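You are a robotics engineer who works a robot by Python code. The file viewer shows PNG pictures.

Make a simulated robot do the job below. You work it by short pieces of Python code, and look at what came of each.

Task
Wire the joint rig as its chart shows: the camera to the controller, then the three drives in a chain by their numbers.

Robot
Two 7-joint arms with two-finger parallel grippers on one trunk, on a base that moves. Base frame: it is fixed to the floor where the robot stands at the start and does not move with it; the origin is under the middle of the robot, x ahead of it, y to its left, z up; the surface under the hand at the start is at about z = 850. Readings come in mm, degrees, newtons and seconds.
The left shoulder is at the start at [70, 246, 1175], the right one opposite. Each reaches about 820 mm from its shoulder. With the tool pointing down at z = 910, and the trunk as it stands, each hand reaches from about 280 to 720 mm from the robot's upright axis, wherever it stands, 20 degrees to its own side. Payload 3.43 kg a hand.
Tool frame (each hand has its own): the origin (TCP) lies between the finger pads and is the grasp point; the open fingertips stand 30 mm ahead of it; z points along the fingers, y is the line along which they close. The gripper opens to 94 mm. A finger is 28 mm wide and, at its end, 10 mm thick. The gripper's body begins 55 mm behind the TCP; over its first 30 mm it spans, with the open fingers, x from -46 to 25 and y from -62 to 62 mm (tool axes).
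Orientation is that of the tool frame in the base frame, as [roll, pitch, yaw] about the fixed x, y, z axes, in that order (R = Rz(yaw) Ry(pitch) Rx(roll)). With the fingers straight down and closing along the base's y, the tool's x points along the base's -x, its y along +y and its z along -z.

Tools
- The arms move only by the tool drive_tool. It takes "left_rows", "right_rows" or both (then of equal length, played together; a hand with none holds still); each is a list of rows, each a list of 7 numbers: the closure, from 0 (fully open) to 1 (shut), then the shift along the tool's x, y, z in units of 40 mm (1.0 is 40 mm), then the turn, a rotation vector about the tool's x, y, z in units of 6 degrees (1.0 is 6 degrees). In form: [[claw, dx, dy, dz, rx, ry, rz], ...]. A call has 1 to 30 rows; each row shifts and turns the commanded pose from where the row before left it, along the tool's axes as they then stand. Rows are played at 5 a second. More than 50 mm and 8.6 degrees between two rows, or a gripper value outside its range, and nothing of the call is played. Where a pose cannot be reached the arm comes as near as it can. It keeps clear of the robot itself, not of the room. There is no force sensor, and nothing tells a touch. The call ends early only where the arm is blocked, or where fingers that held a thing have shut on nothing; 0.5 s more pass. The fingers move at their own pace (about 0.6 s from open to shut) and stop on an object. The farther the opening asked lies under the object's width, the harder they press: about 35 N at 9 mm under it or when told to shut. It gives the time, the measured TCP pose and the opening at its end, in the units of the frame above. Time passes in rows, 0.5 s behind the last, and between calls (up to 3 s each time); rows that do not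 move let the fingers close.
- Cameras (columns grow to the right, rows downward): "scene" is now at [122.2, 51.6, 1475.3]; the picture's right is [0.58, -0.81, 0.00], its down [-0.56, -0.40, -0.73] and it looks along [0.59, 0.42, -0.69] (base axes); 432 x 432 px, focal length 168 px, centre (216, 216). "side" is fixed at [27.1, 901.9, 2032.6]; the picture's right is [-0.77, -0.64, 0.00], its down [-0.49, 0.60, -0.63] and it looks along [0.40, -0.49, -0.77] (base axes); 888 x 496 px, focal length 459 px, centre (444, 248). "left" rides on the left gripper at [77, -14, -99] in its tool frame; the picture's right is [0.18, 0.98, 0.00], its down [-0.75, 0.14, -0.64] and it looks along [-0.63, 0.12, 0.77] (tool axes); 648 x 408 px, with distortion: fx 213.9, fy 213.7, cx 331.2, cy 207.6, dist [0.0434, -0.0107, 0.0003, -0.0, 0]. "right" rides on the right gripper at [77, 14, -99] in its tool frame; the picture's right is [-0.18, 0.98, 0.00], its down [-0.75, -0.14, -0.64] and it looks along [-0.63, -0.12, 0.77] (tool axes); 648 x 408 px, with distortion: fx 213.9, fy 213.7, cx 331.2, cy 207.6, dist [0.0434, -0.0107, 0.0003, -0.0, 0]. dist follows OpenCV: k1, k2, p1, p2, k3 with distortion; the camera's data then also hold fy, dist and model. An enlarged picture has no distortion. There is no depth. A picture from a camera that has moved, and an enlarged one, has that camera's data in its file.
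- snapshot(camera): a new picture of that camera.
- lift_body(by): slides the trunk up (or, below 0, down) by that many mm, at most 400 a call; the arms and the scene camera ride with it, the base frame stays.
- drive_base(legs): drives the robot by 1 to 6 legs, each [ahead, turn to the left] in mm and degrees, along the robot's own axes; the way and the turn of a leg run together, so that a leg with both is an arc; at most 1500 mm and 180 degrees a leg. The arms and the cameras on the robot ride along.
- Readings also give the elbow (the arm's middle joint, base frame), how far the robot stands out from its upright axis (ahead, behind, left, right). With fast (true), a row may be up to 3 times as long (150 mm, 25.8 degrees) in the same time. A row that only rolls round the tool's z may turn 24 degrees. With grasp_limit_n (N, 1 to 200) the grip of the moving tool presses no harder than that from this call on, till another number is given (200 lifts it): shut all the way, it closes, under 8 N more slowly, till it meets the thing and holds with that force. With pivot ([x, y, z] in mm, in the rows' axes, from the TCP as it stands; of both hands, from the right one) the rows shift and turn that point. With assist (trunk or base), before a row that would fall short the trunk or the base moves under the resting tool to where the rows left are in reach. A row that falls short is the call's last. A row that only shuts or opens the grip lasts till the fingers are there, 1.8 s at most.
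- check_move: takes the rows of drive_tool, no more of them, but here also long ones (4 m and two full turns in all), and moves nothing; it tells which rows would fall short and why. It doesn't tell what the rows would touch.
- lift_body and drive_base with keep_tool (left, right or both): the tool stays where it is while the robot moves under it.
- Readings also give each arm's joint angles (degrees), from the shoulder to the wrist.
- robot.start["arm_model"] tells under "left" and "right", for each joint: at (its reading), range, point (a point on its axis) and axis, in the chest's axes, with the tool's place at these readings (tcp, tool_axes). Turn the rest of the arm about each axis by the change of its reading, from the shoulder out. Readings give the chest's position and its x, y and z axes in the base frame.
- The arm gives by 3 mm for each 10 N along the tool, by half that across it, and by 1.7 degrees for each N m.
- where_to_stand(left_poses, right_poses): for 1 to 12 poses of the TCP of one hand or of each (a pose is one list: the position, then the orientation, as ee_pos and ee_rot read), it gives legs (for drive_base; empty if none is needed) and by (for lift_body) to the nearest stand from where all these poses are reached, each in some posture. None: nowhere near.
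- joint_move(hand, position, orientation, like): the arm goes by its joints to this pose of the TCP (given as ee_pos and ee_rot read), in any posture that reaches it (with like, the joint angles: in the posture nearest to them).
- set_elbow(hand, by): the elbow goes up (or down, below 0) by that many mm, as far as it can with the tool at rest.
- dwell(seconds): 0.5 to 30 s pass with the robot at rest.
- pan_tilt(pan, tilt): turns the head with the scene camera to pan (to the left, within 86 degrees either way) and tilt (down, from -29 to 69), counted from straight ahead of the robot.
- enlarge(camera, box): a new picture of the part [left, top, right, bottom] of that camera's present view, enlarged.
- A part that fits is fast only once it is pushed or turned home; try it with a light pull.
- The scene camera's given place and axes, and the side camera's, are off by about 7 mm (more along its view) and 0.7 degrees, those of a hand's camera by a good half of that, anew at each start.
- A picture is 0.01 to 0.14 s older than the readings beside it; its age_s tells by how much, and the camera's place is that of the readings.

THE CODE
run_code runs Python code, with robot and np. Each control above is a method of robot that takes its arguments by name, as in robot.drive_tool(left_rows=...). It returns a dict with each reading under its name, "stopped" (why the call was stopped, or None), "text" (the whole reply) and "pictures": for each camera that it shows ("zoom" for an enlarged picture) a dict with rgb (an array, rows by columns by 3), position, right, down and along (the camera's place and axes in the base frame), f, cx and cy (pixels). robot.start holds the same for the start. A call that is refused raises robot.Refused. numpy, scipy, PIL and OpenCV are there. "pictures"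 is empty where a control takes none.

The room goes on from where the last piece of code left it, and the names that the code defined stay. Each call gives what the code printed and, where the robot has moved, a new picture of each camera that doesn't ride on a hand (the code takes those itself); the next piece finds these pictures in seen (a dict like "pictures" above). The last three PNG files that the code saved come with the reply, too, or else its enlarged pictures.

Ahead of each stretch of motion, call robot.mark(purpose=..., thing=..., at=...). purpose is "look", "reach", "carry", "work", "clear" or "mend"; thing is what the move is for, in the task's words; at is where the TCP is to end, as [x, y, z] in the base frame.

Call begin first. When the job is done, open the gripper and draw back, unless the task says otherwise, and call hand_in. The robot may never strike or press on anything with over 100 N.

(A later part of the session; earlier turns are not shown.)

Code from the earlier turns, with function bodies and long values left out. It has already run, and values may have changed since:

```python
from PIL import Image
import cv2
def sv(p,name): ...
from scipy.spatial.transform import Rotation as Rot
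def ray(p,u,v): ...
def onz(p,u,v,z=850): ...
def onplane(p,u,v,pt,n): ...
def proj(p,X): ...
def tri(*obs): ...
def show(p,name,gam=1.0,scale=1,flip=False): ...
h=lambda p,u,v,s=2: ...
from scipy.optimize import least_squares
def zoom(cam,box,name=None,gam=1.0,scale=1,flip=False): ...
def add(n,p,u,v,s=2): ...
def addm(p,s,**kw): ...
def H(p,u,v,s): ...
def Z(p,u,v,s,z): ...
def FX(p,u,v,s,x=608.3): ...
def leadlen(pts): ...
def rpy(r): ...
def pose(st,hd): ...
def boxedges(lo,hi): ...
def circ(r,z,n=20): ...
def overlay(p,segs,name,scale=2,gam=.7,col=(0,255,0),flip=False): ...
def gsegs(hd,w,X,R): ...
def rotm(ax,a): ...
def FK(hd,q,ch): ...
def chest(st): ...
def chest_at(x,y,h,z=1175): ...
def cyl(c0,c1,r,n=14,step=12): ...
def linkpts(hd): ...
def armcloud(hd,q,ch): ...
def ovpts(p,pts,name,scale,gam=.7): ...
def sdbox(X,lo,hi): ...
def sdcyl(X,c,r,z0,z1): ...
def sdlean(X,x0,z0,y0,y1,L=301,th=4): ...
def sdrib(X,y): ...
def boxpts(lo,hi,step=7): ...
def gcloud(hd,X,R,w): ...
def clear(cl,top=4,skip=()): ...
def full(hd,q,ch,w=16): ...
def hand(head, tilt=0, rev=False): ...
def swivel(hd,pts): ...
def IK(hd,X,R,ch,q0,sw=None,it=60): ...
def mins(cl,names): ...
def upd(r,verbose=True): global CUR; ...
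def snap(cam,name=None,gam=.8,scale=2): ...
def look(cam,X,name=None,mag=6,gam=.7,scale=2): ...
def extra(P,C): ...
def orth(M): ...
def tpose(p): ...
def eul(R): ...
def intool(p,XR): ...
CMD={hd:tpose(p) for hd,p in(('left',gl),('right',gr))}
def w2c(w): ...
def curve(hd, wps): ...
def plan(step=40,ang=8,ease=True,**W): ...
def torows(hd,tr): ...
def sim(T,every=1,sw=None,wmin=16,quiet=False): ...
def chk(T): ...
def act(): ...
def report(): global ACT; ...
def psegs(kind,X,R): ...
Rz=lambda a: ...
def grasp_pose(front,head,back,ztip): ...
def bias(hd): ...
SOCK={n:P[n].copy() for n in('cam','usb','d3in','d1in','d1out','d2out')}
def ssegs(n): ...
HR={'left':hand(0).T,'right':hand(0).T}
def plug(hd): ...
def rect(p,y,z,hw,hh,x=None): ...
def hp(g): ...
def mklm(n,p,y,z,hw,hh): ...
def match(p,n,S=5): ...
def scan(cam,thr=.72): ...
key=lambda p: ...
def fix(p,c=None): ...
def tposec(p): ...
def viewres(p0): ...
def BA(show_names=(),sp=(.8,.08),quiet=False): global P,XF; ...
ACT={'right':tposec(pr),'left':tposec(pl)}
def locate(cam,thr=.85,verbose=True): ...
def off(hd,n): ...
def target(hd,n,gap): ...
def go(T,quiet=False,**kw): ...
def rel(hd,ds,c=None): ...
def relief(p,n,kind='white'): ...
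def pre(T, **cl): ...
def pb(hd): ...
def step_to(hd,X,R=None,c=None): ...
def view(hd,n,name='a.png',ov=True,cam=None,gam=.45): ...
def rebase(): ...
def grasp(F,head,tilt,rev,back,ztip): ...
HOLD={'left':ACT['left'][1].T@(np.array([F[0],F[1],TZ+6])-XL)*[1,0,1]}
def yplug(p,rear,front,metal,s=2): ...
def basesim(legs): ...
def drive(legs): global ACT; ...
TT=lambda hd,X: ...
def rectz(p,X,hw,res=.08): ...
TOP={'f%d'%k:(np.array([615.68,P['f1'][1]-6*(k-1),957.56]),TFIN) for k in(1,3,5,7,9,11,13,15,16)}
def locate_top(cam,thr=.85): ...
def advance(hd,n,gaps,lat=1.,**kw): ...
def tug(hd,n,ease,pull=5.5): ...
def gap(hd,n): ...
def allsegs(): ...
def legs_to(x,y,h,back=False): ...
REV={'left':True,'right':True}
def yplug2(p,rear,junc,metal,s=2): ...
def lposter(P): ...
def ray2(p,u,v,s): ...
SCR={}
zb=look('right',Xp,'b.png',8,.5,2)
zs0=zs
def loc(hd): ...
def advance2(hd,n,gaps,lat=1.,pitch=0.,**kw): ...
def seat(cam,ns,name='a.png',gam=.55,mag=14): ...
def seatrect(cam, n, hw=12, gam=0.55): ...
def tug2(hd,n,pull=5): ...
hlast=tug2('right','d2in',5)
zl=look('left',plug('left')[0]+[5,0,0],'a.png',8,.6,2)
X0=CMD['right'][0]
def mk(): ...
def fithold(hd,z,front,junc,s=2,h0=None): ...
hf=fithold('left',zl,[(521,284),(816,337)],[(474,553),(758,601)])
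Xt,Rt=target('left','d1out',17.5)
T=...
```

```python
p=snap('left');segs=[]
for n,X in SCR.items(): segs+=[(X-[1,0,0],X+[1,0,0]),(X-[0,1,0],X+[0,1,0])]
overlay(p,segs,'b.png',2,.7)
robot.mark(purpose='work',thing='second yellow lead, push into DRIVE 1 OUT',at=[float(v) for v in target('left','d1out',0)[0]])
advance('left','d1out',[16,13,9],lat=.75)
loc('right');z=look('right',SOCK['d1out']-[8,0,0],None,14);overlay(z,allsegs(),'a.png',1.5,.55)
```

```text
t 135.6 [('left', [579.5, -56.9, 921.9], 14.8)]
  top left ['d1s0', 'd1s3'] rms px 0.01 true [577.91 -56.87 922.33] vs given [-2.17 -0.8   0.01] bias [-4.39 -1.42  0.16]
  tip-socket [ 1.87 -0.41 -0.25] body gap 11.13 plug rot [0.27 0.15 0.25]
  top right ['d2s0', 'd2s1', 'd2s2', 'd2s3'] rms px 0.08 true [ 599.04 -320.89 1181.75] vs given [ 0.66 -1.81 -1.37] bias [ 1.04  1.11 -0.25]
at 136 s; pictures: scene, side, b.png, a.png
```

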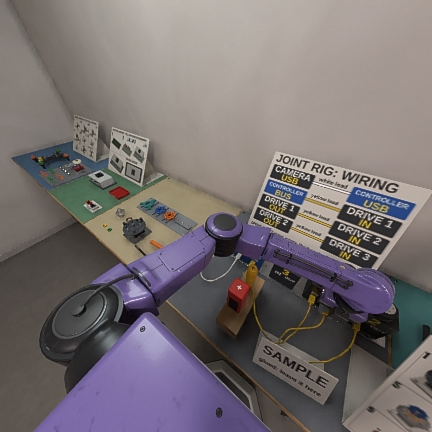

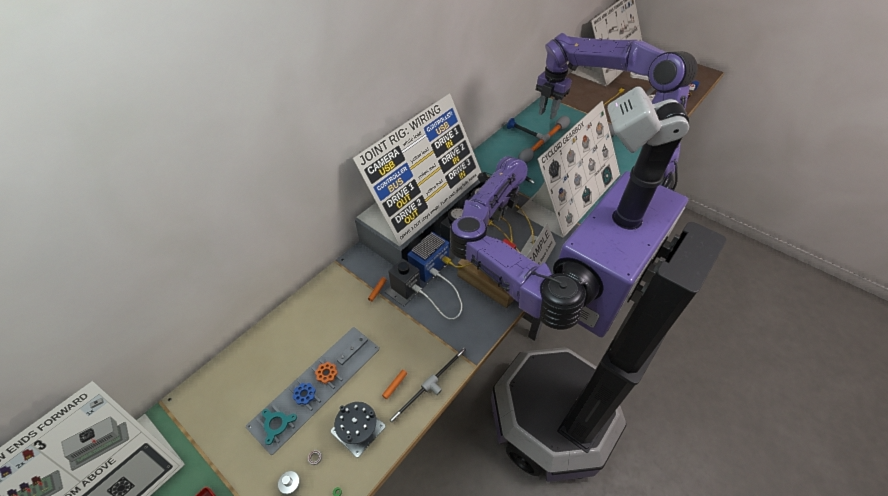

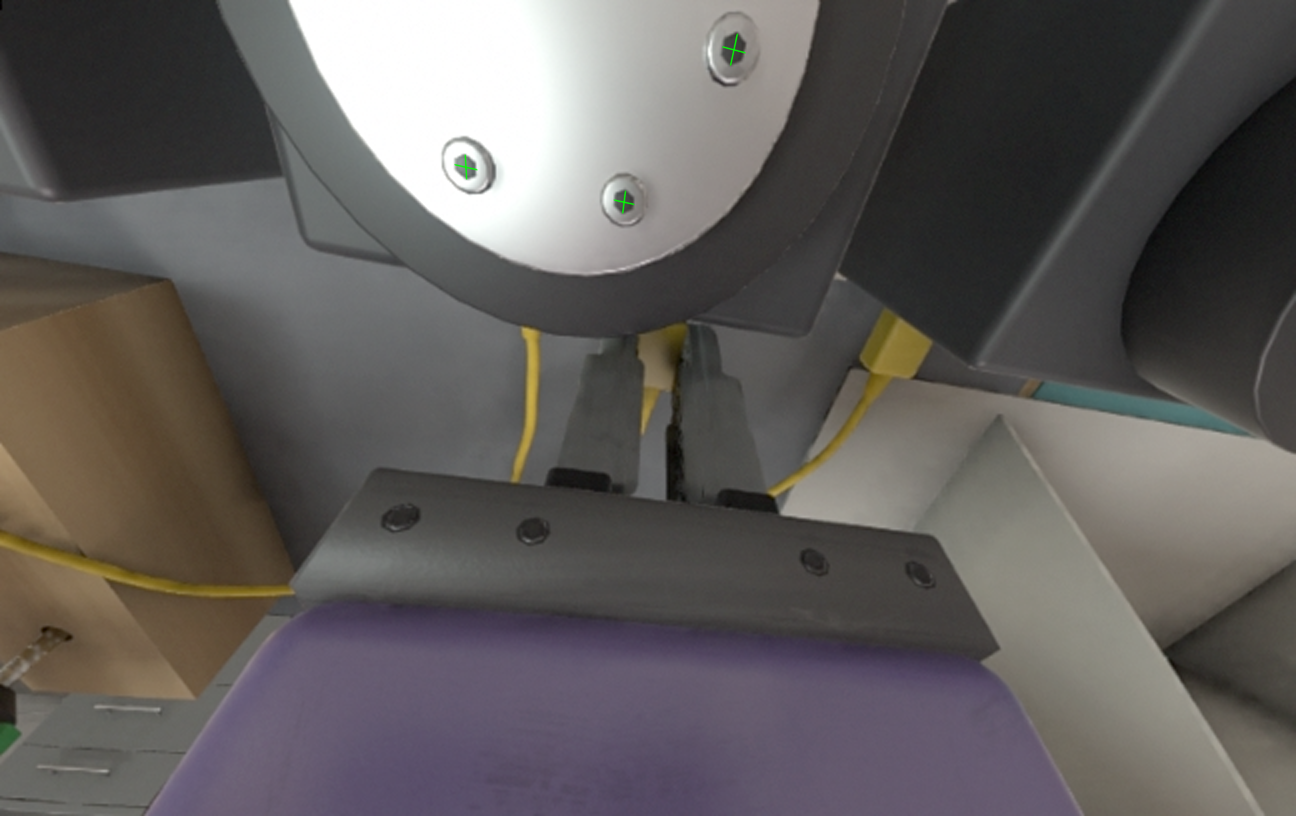

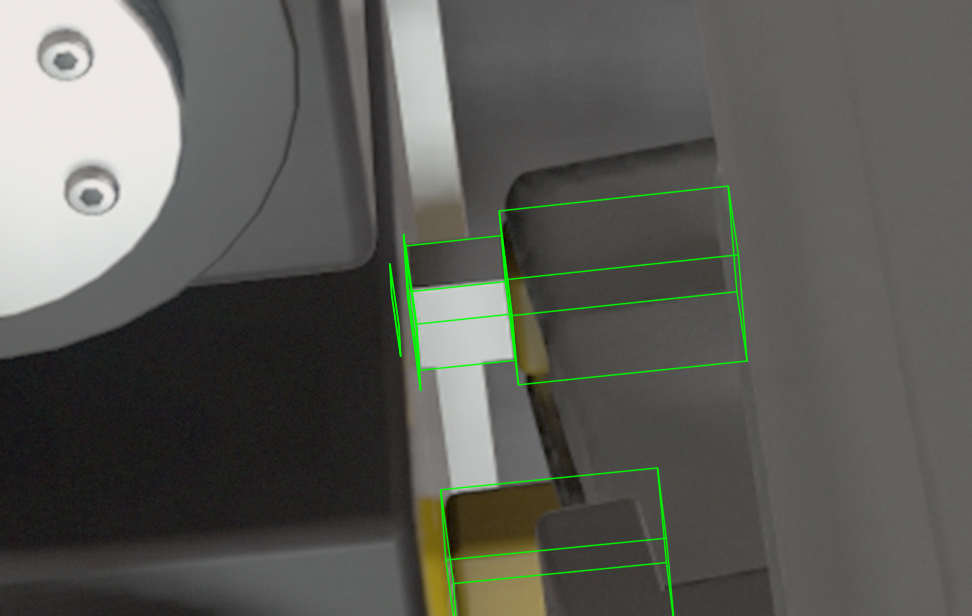

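```python
advance('left','d1out',[8.5,5.2,1.8],lat=.8)
loc('right');z=look('right',SOCK['d1out']-[8,0,0],None,14);overlay(z,allsegs(),'a.png',1.5,.55)
```

```text
t 136.7 [('left', [586.8, -56.1, 922.6], 14.8)]
  top left ['d1s0', 'd1s3', 'd1s4'] rms px 0.35 true [584.32 -56.53 922.38] vs given [-1.32 -0.29 -0.71] bias [-7.31 -1.41  0.02]
  tip-socket [ 8.1  -0.19 -0.41] body gap 4.90 plug rot [0.07 0.53 0.19]
  top right ['d1s3', 'd2s0', 'd2s1', 'd2s2', 'd2s3'] rms px 0.16 true [ 596.98 -321.53 1182.85] vs given [ 0.44 -1.01 -0.94] bias [-1.02  0.47  0.85]
at 137 s; pictures: scene, side, a.png
```

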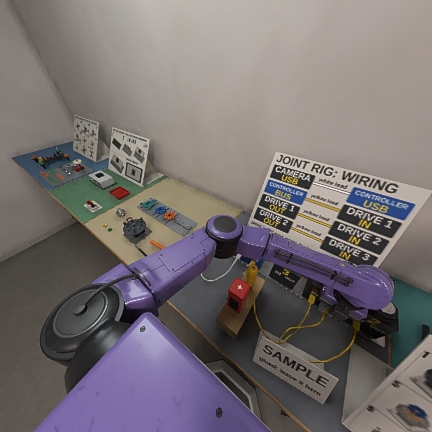

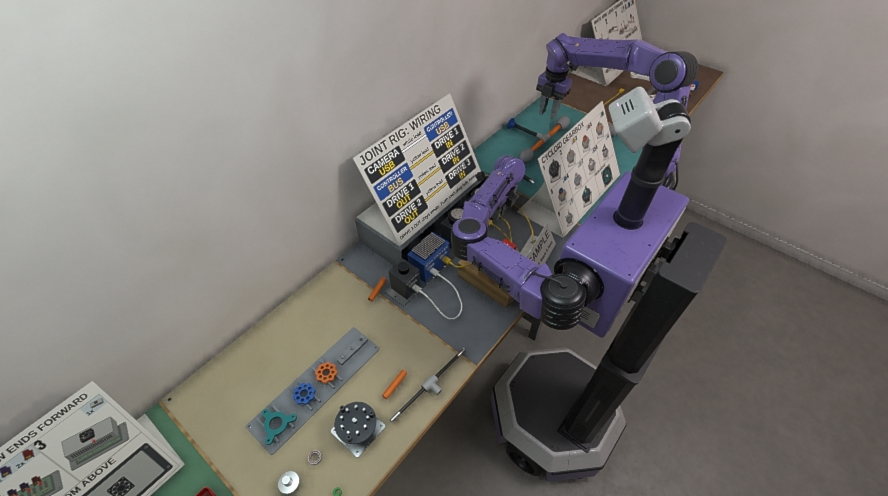

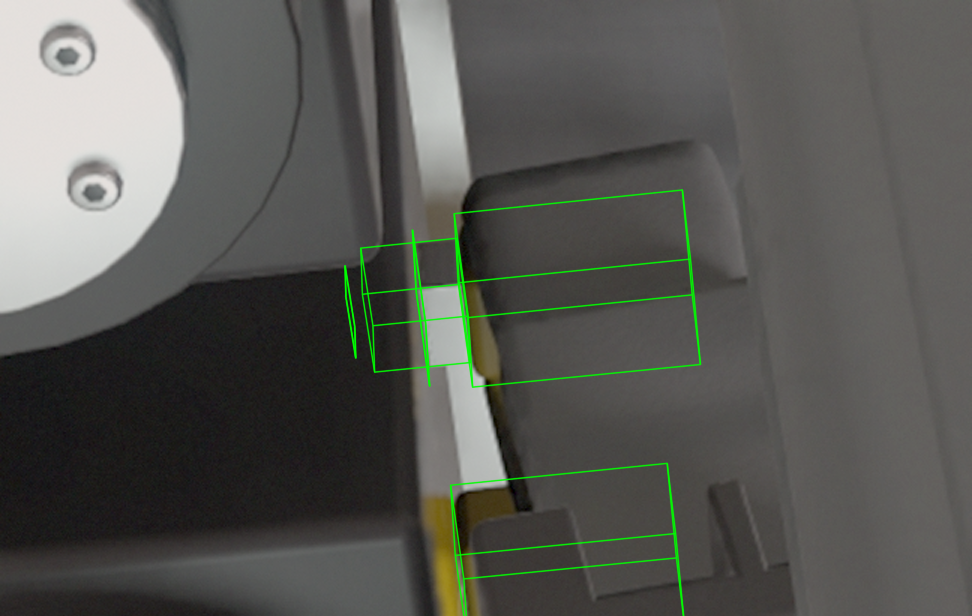

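```python
g=gap('left','d1out')
advance2('left','d1out',[g-2.8,g-5.8],lat=.7,pitch=0)
loc('right');z=look('right',SOCK['d1out']-[8,0,0],'a.png',20,.45,1.5)
Image.fromarray(np.hstack([seatrect('right',n,gam=.45) for n in('d2in','d1out')])).save('b.png')
```

```text
t 137.5 [('left', [590.9, -55.4, 922.4], 14.8)]
  top left ['d1s4'] rms px 0.00 true [589.02 -56.41 920.65] vs given [-0.96 -0.96  0.07] bias [-8.41 -1.43 -1.97]
  tip-socket [12.79 -0.2  -2.16] body gap 0.21 plug rot [-0.12  0.56  0.12]
  top right ['d1s3', 'd2s0', 'd2s1', 'd2s2'] rms px 0.15 true [ 596.11 -320.6  1181.91] vs given [ 0.68 -1.06 -0.86] bias [-1.89  1.4  -0.09]
at 138 s; pictures: scene, side, a.png, b.png
```

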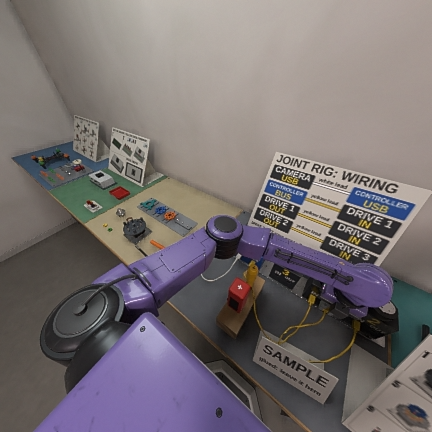

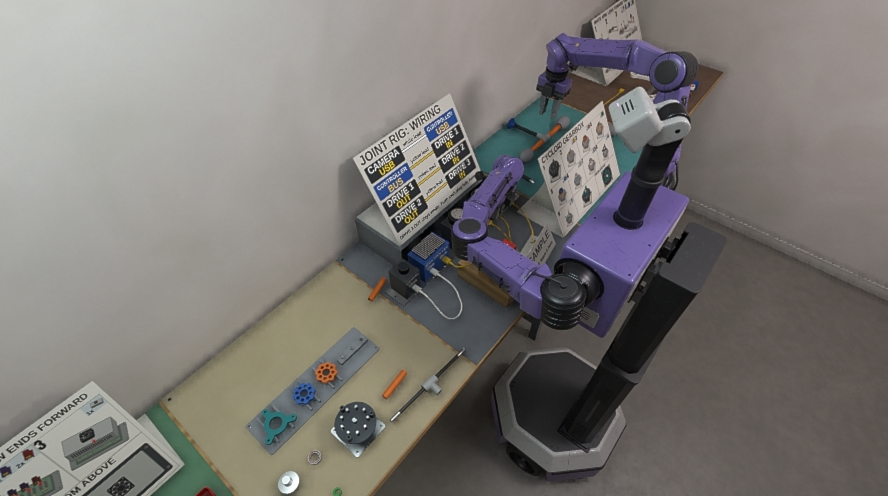

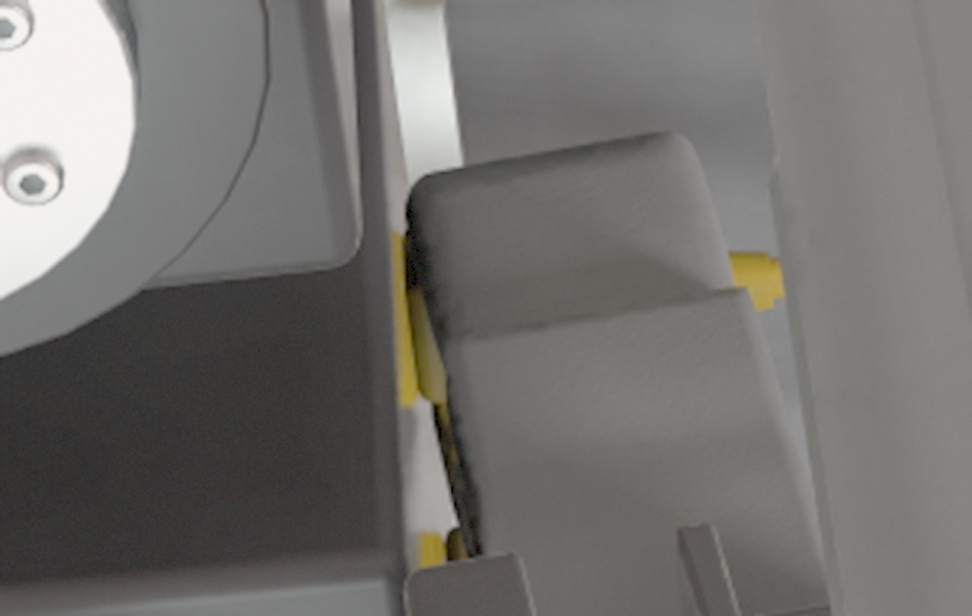

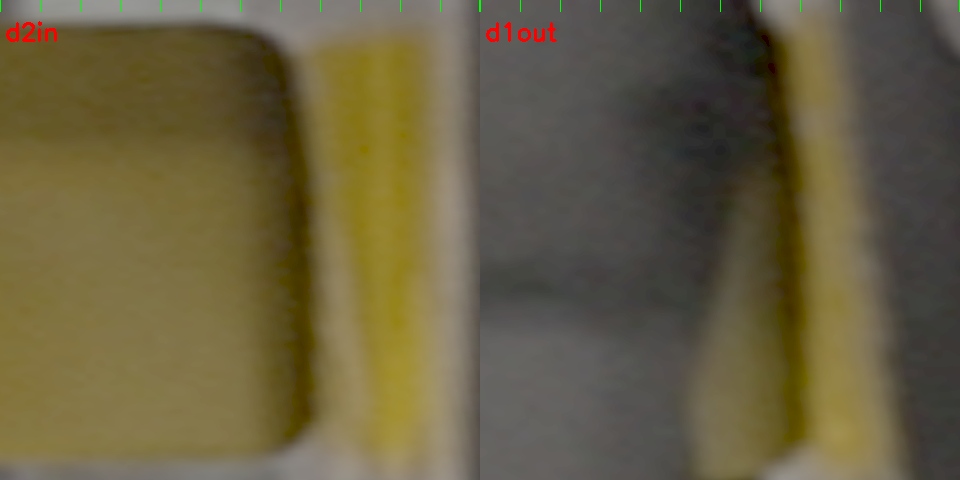

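```python
def hext(rot=0):
    g=(np.arange(35*4)-(35*4-1)/2)*.02;Xg,Yg=np.meshgrid(g,g);m=np.ones_like(Xg,bool)
    for k in range(6): a=np.radians(30+60*k+rot);m&=Xg*np.cos(a)+Yg*np.sin(a)<.93
    return cv2.GaussianBlur(cv2.resize((~m).astype(np.float32),(35,35),interpolation=cv2.INTER_AREA),(0,0),1)
for n,X in SCR.items(): TOP[n]=(X,hext())
def loc(hd): return locate_top(hd,.7) if REV[hd] else locate(hd)
loc('left');off('left','d1out')
g=gap('left','d1out')
advance2('left','d1out',[g-1.2,g-2.0],lat=0,pitch=0)
loc('right');z=look('right',SOCK['d1out']-[8,0,0],'a.png',20,.45,1.5)
Image.fromarray(np.hstack([seatrect('right',n,gam=.45) for n in('d2in','d1out')])).save('b.png')
```

```text
top left ['d1s0', 'd1s1', 'd1s3', 'd1s4', 'd1s5'] rms px 0.44 true [589.05 -56.39 922.28] vs given [-0.93 -0.95  1.7 ] bias [-8.38 -1.42 -0.34]
  tip-socket [12.81 -0.22 -0.53] body gap 0.19 plug rot [-0.12  0.56  0.08]
t 138.3 [('left', [591.2, -55.4, 922.6], 14.8)]
  top left ['d1s0', 'd1s1', 'd1s3', 'd1s4', 'd1s5'] rms px 0.28 true [589.14 -56.39 922.62] vs given [-1.48 -0.73  0.61] bias [-10.29  -1.41   0.  ]
  tip-socket [12.71 -0.19 -0.4 ] body gap 0.29 plug rot [-0.02  0.95  0.03]
  top right ['d1s1', 'd1s3', 'd2s0', 'd2s1', 'd2s2', 'd2s4', 'd2s5'] rms px 1.96 true [ 594.95 -321.1  1183.39] vs given [-0.73 -0.73 -0.77] bias [-3.05  0.9   1.39]
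at 138 s; pictures: scene, side, a.png, b.png
```

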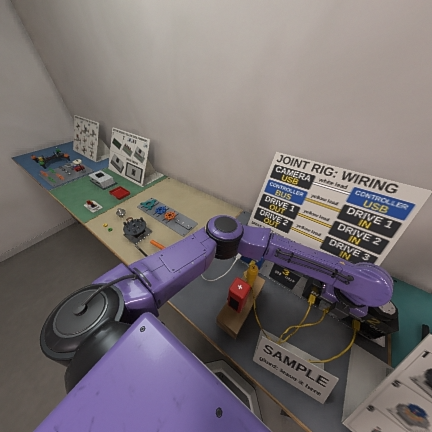

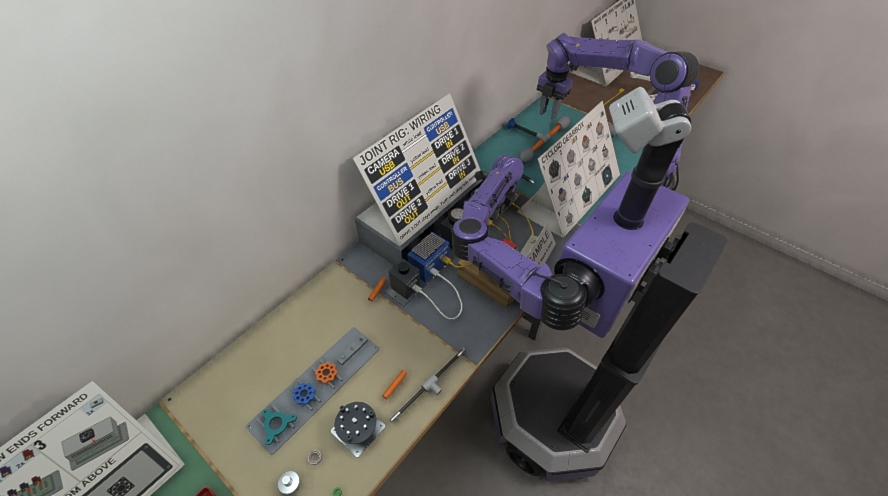

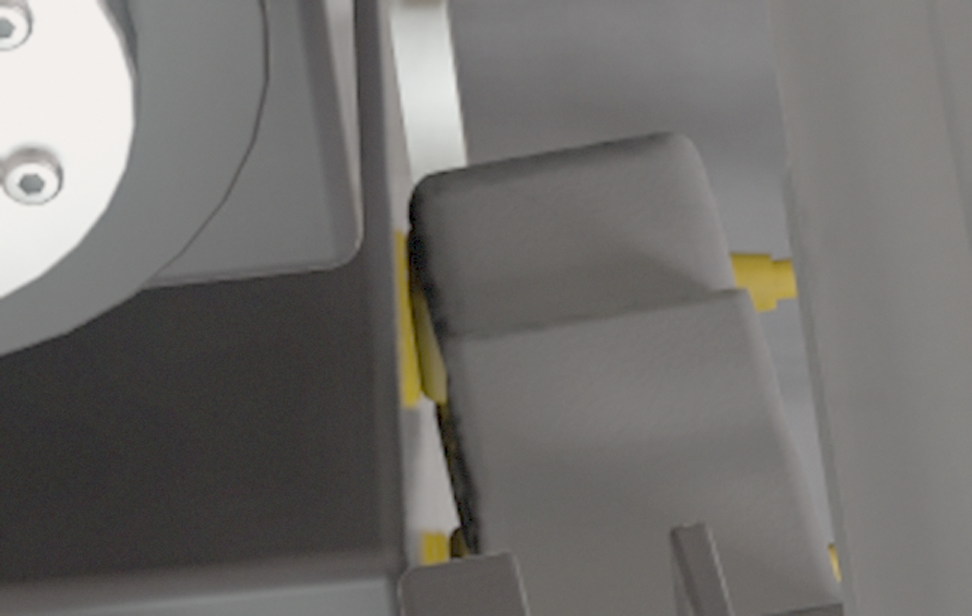

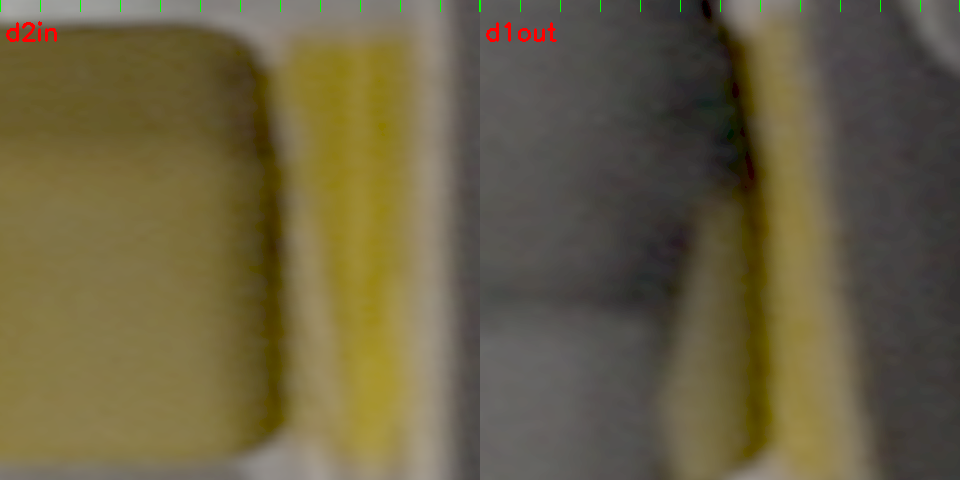

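```python
robot.mark(purpose='work',thing='second yellow lead, light pull at DRIVE 1 OUT',at=[584,-56,922])
hlast=tug('left','d1out',10.3,5)
locate_top('right',.85);z=look('right',SOCK['d1out']-[8,0,0],'a.png',20,.45,1.5)
Image.fromarray(np.hstack([seatrect('right',n,gam=.45) for n in('d2in','d1out')])).save('b.png')
look('side',np.array([620,-850,860]),'c.png',4,.8,2);
```

```text
t 139.1 [('left', [590.7, -55.4, 922.2], 14.8)]
t 140.4 [('left', [586.7, -56.6, 922.1], 15.8)]
  top left ['d1s0', 'd1s1', 'd1s3', 'd1s4', 'd1s5'] rms px 0.53 true [585.3  -56.38 921.65] vs given [-0.25 -0.17  0.36] bias [ 1.17 -1.4  -0.97]
hand moved [-3.84  0.01 -0.98]
  top right ['d2s0', 'd2s1', 'd2s2', 'd2s3'] rms px 0.14 true [ 599.25 -322.21 1181.41] vs given [ 0.32 -0.68 -0.55] bias [ 1.25 -0.21 -0.59]
at 140 s; pictures: scene, side, a.png, b.png, c.png
```

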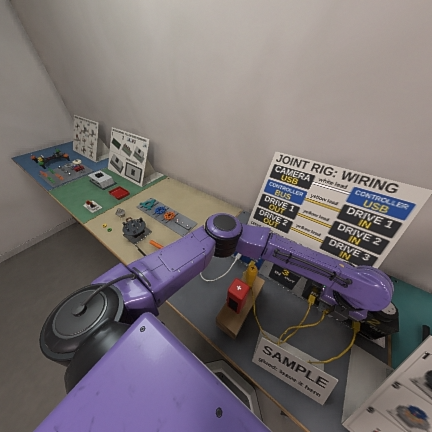

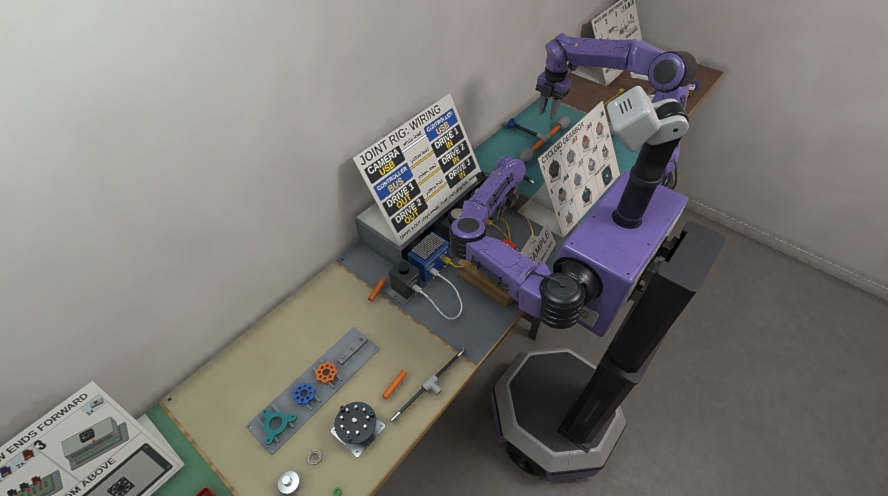

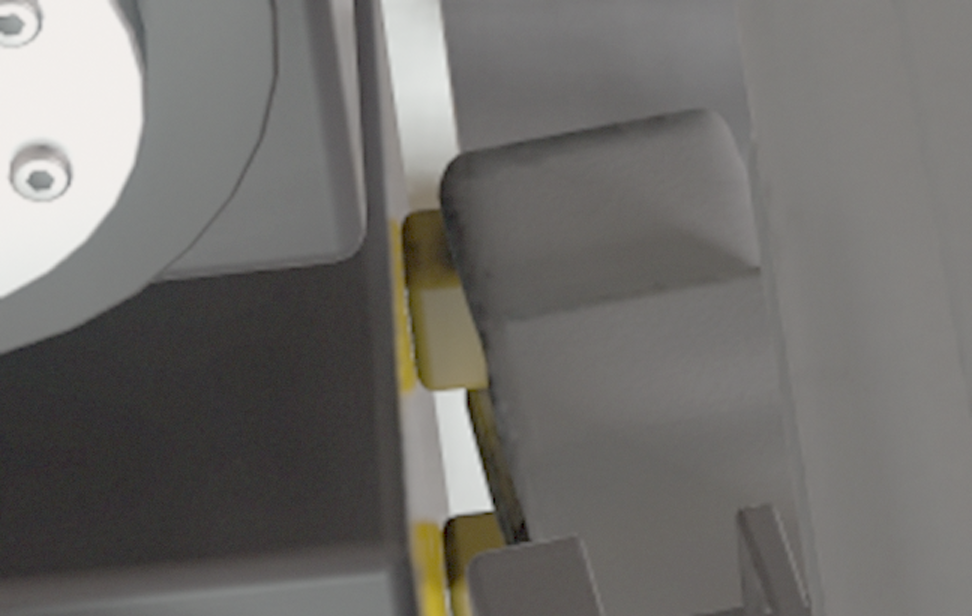

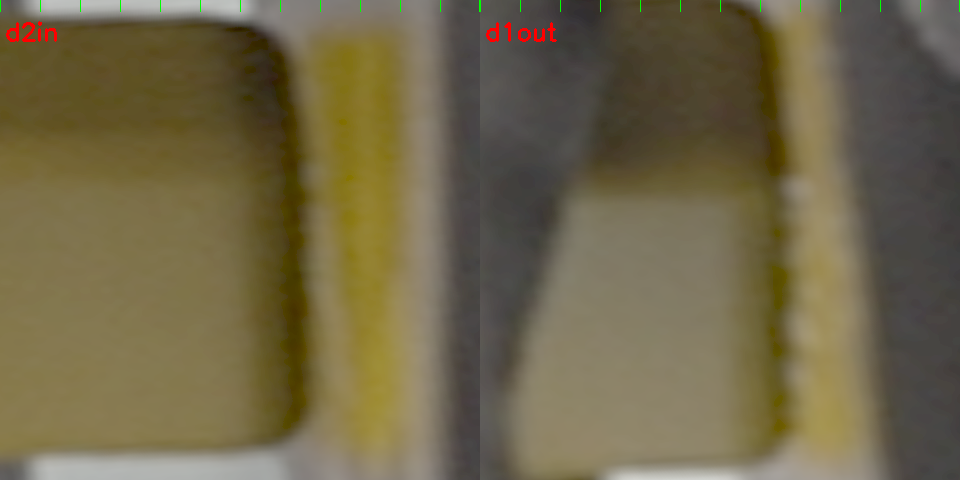

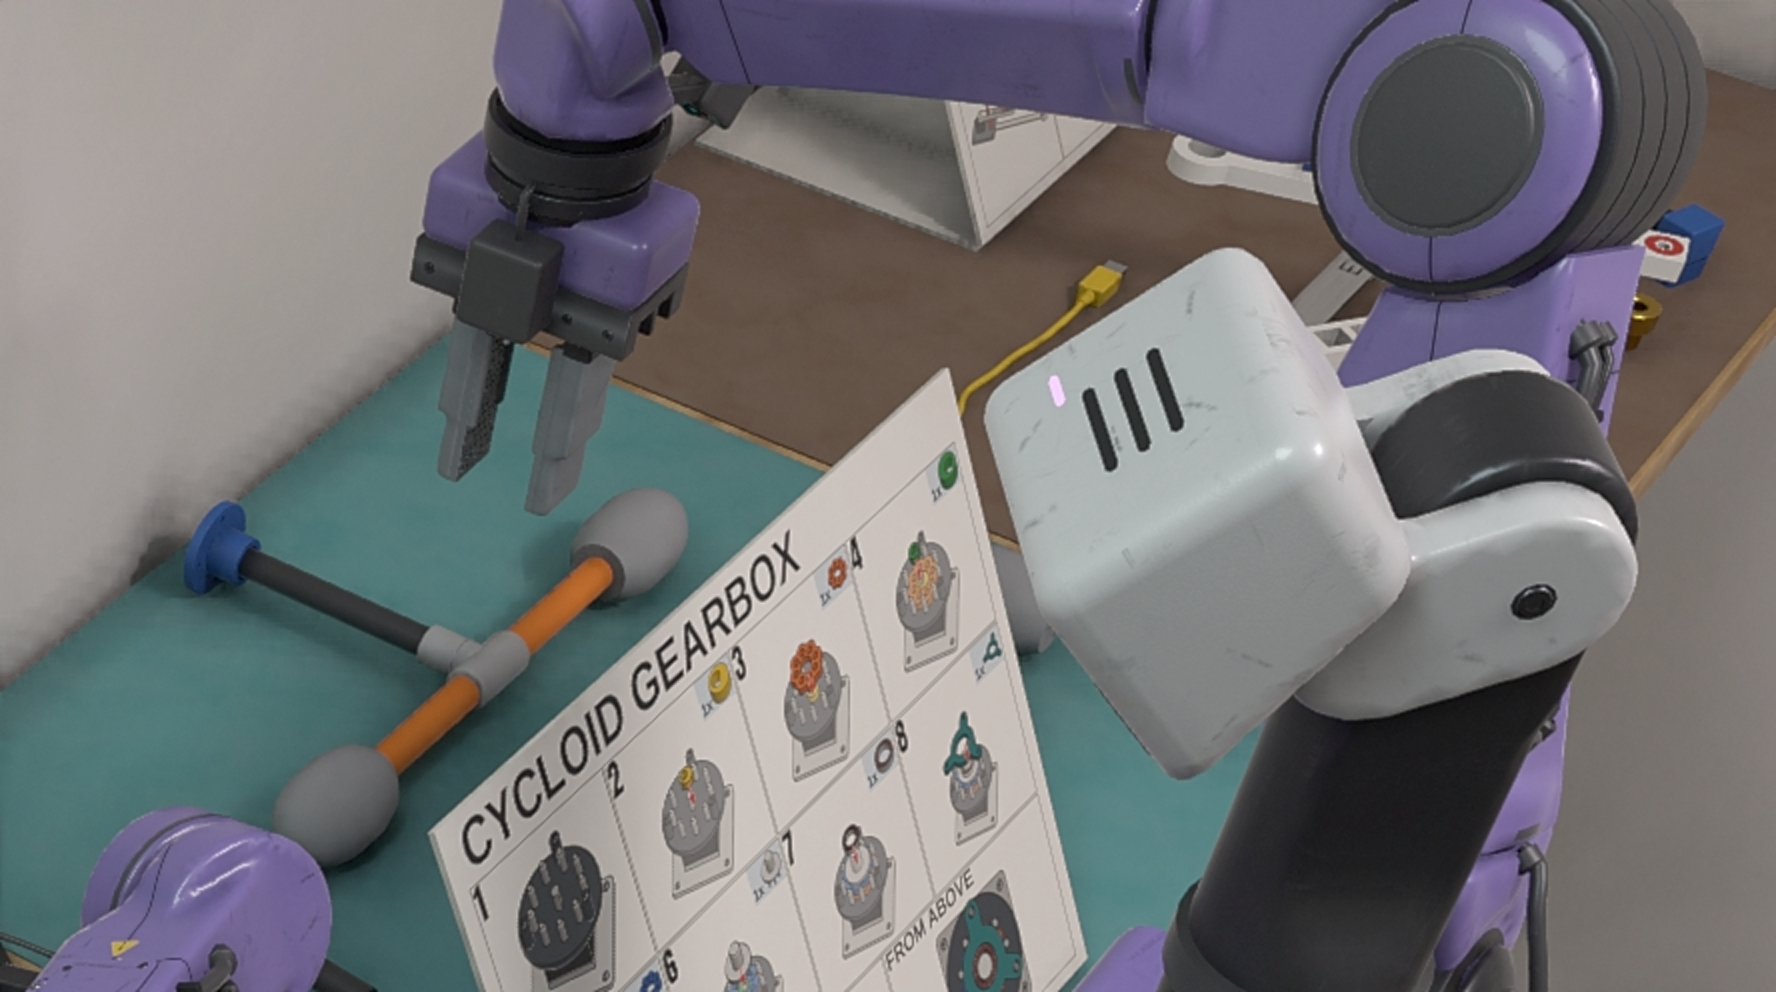

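```python
z1=look('side',ACT['right'][0]+[-40,0,190],'a.png',6,.8,1.5)
z2=look('scene',ACT['left'][0]+[-40,40,190],'b.png',3,.8,2)
show(zs0,'c.png',.8,1.5)
```

```text
at 140 s; pictures: a.png, b.png, c.png
```

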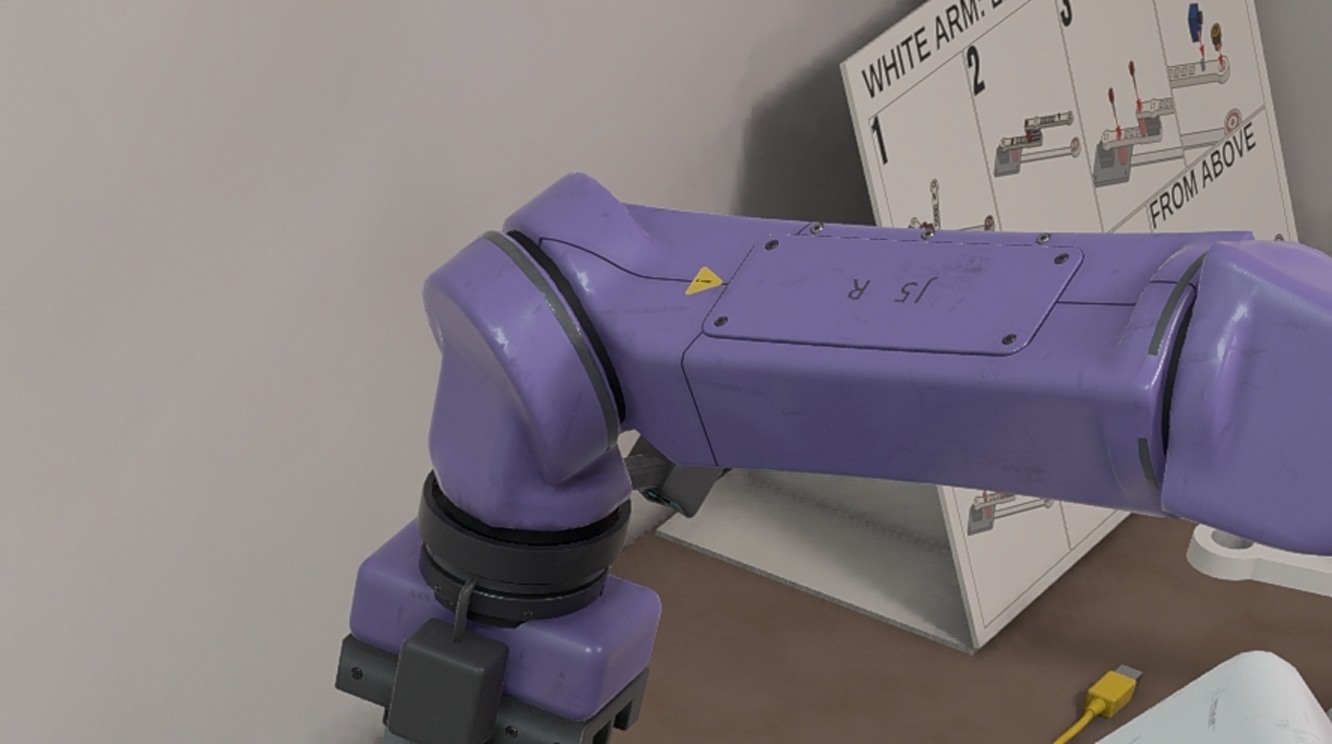

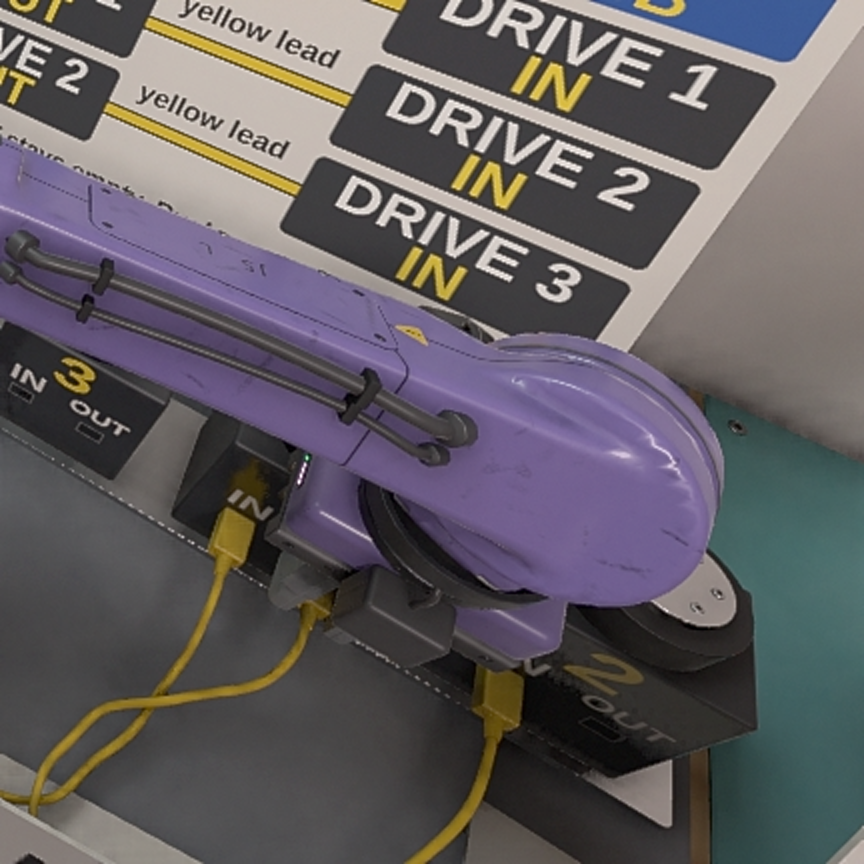

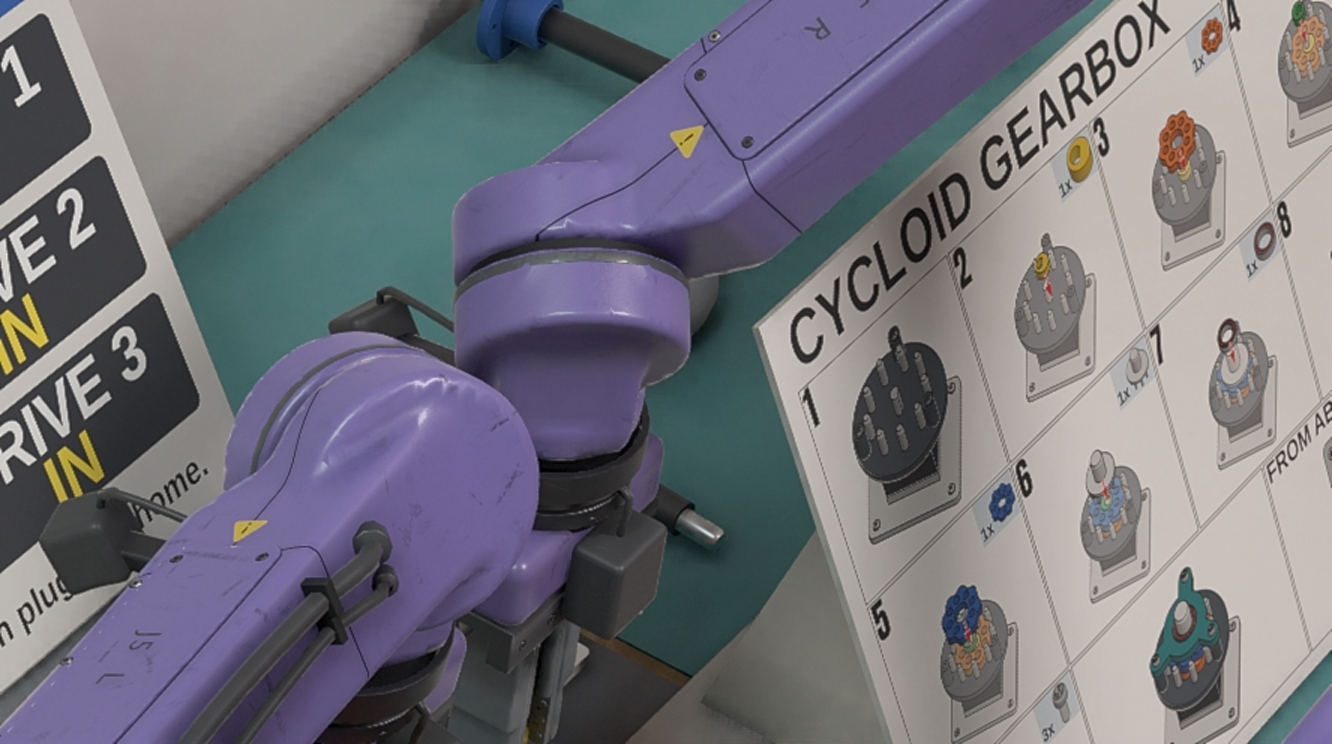

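```python
def frames(hd,st):
    X,R,pts,axs,Ts=FK(hd,st[hd+'_joint angles'],chest(st))
    # wrist centre: nearest point of the j6 axis to the j7 axis
    A=np.stack([axs[5],-axs[6]],1);t=np.linalg.lstsq(A,pts[6]-pts[5],rcond=None)[0];W=pts[5]+t[0]*axs[5]
    A=np.stack([axs[5],-axs[4]],1);t2=np.linalg.lstsq(A,pts[4]-pts[5],rcond=None)[0];W2=pts[5]+t2[0]*axs[5]
    return X,R,pts,axs,Ts,W,W2
X,R,pts,axs,Ts,W,W2=frames('right',z1['st'])
print('W tool',R.T@(W-X),'W2',R.T@(W2-X),'pt6',R.T@(pts[5]-X),'angles',np.degrees(np.arccos(axs[5]@axs[6])),np.degrees(np.arccos(axs[5]@axs[4])),'j5 pt',np.linalg.norm(pts[4]-W2),(pts[4]-W2)@axs[4])
def ring(C,a,r,n=36):
    e=np.cross(a,[.3,.5,.81]);e/=np.linalg.norm(e);f=np.cross(a,e);t=np.linspace(0,2*np.pi,n+1);return C+r*(np.outer(np.cos(t),e)+np.outer(np.sin(t),f))
def wsegs(hd,st,c0=0,hl=24,a=30,b=30):
    X,R,pts,axs,Ts,W,W2=frames(hd,st);S=[]
    for C,ax,r in[(W+axs[5]*(c0+k*hl),axs[5],39) for k in(-1,0,1)]+[(X-R[:,2]*135,R[:,2],35)]:
        P_=ring(C,ax,r);S+=list(zip(P_[:-1],P_[1:]))
    d=(pts[3]-W2);d=axs[4]*np.sign(d@axs[4]);e=axs[5]-d*(axs[5]@d);e/=np.linalg.norm(e);f=np.cross(d,e);M=np.stack([d,e,f],1)
    S+=[(W2+M@p,W2+M@q) for p,q in boxedges([65,-a,-b],[210,a,b])]
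    return S
overlay(z1,wsegs('right',z1['st']),'a.png',1.5,.8);overlay(zs0,wsegs('right',zs0['st'])+wsegs('left',zs0['st']),'b.png',1.5,.8);overlay(z2,wsegs('left',z2['st']),'c.png',2,.8)
```

```text
W tool [  -0.06    0.06 -189.98] W2 [  -0.04    0.07 -189.99] pt6 [  -0.03    0.08 -190.  ] angles 59.99200318745211 59.98584390076523 j5 pt 227.4118568064393 -227.40692702492515
at 140 s; pictures: a.png, b.png, c.png
```

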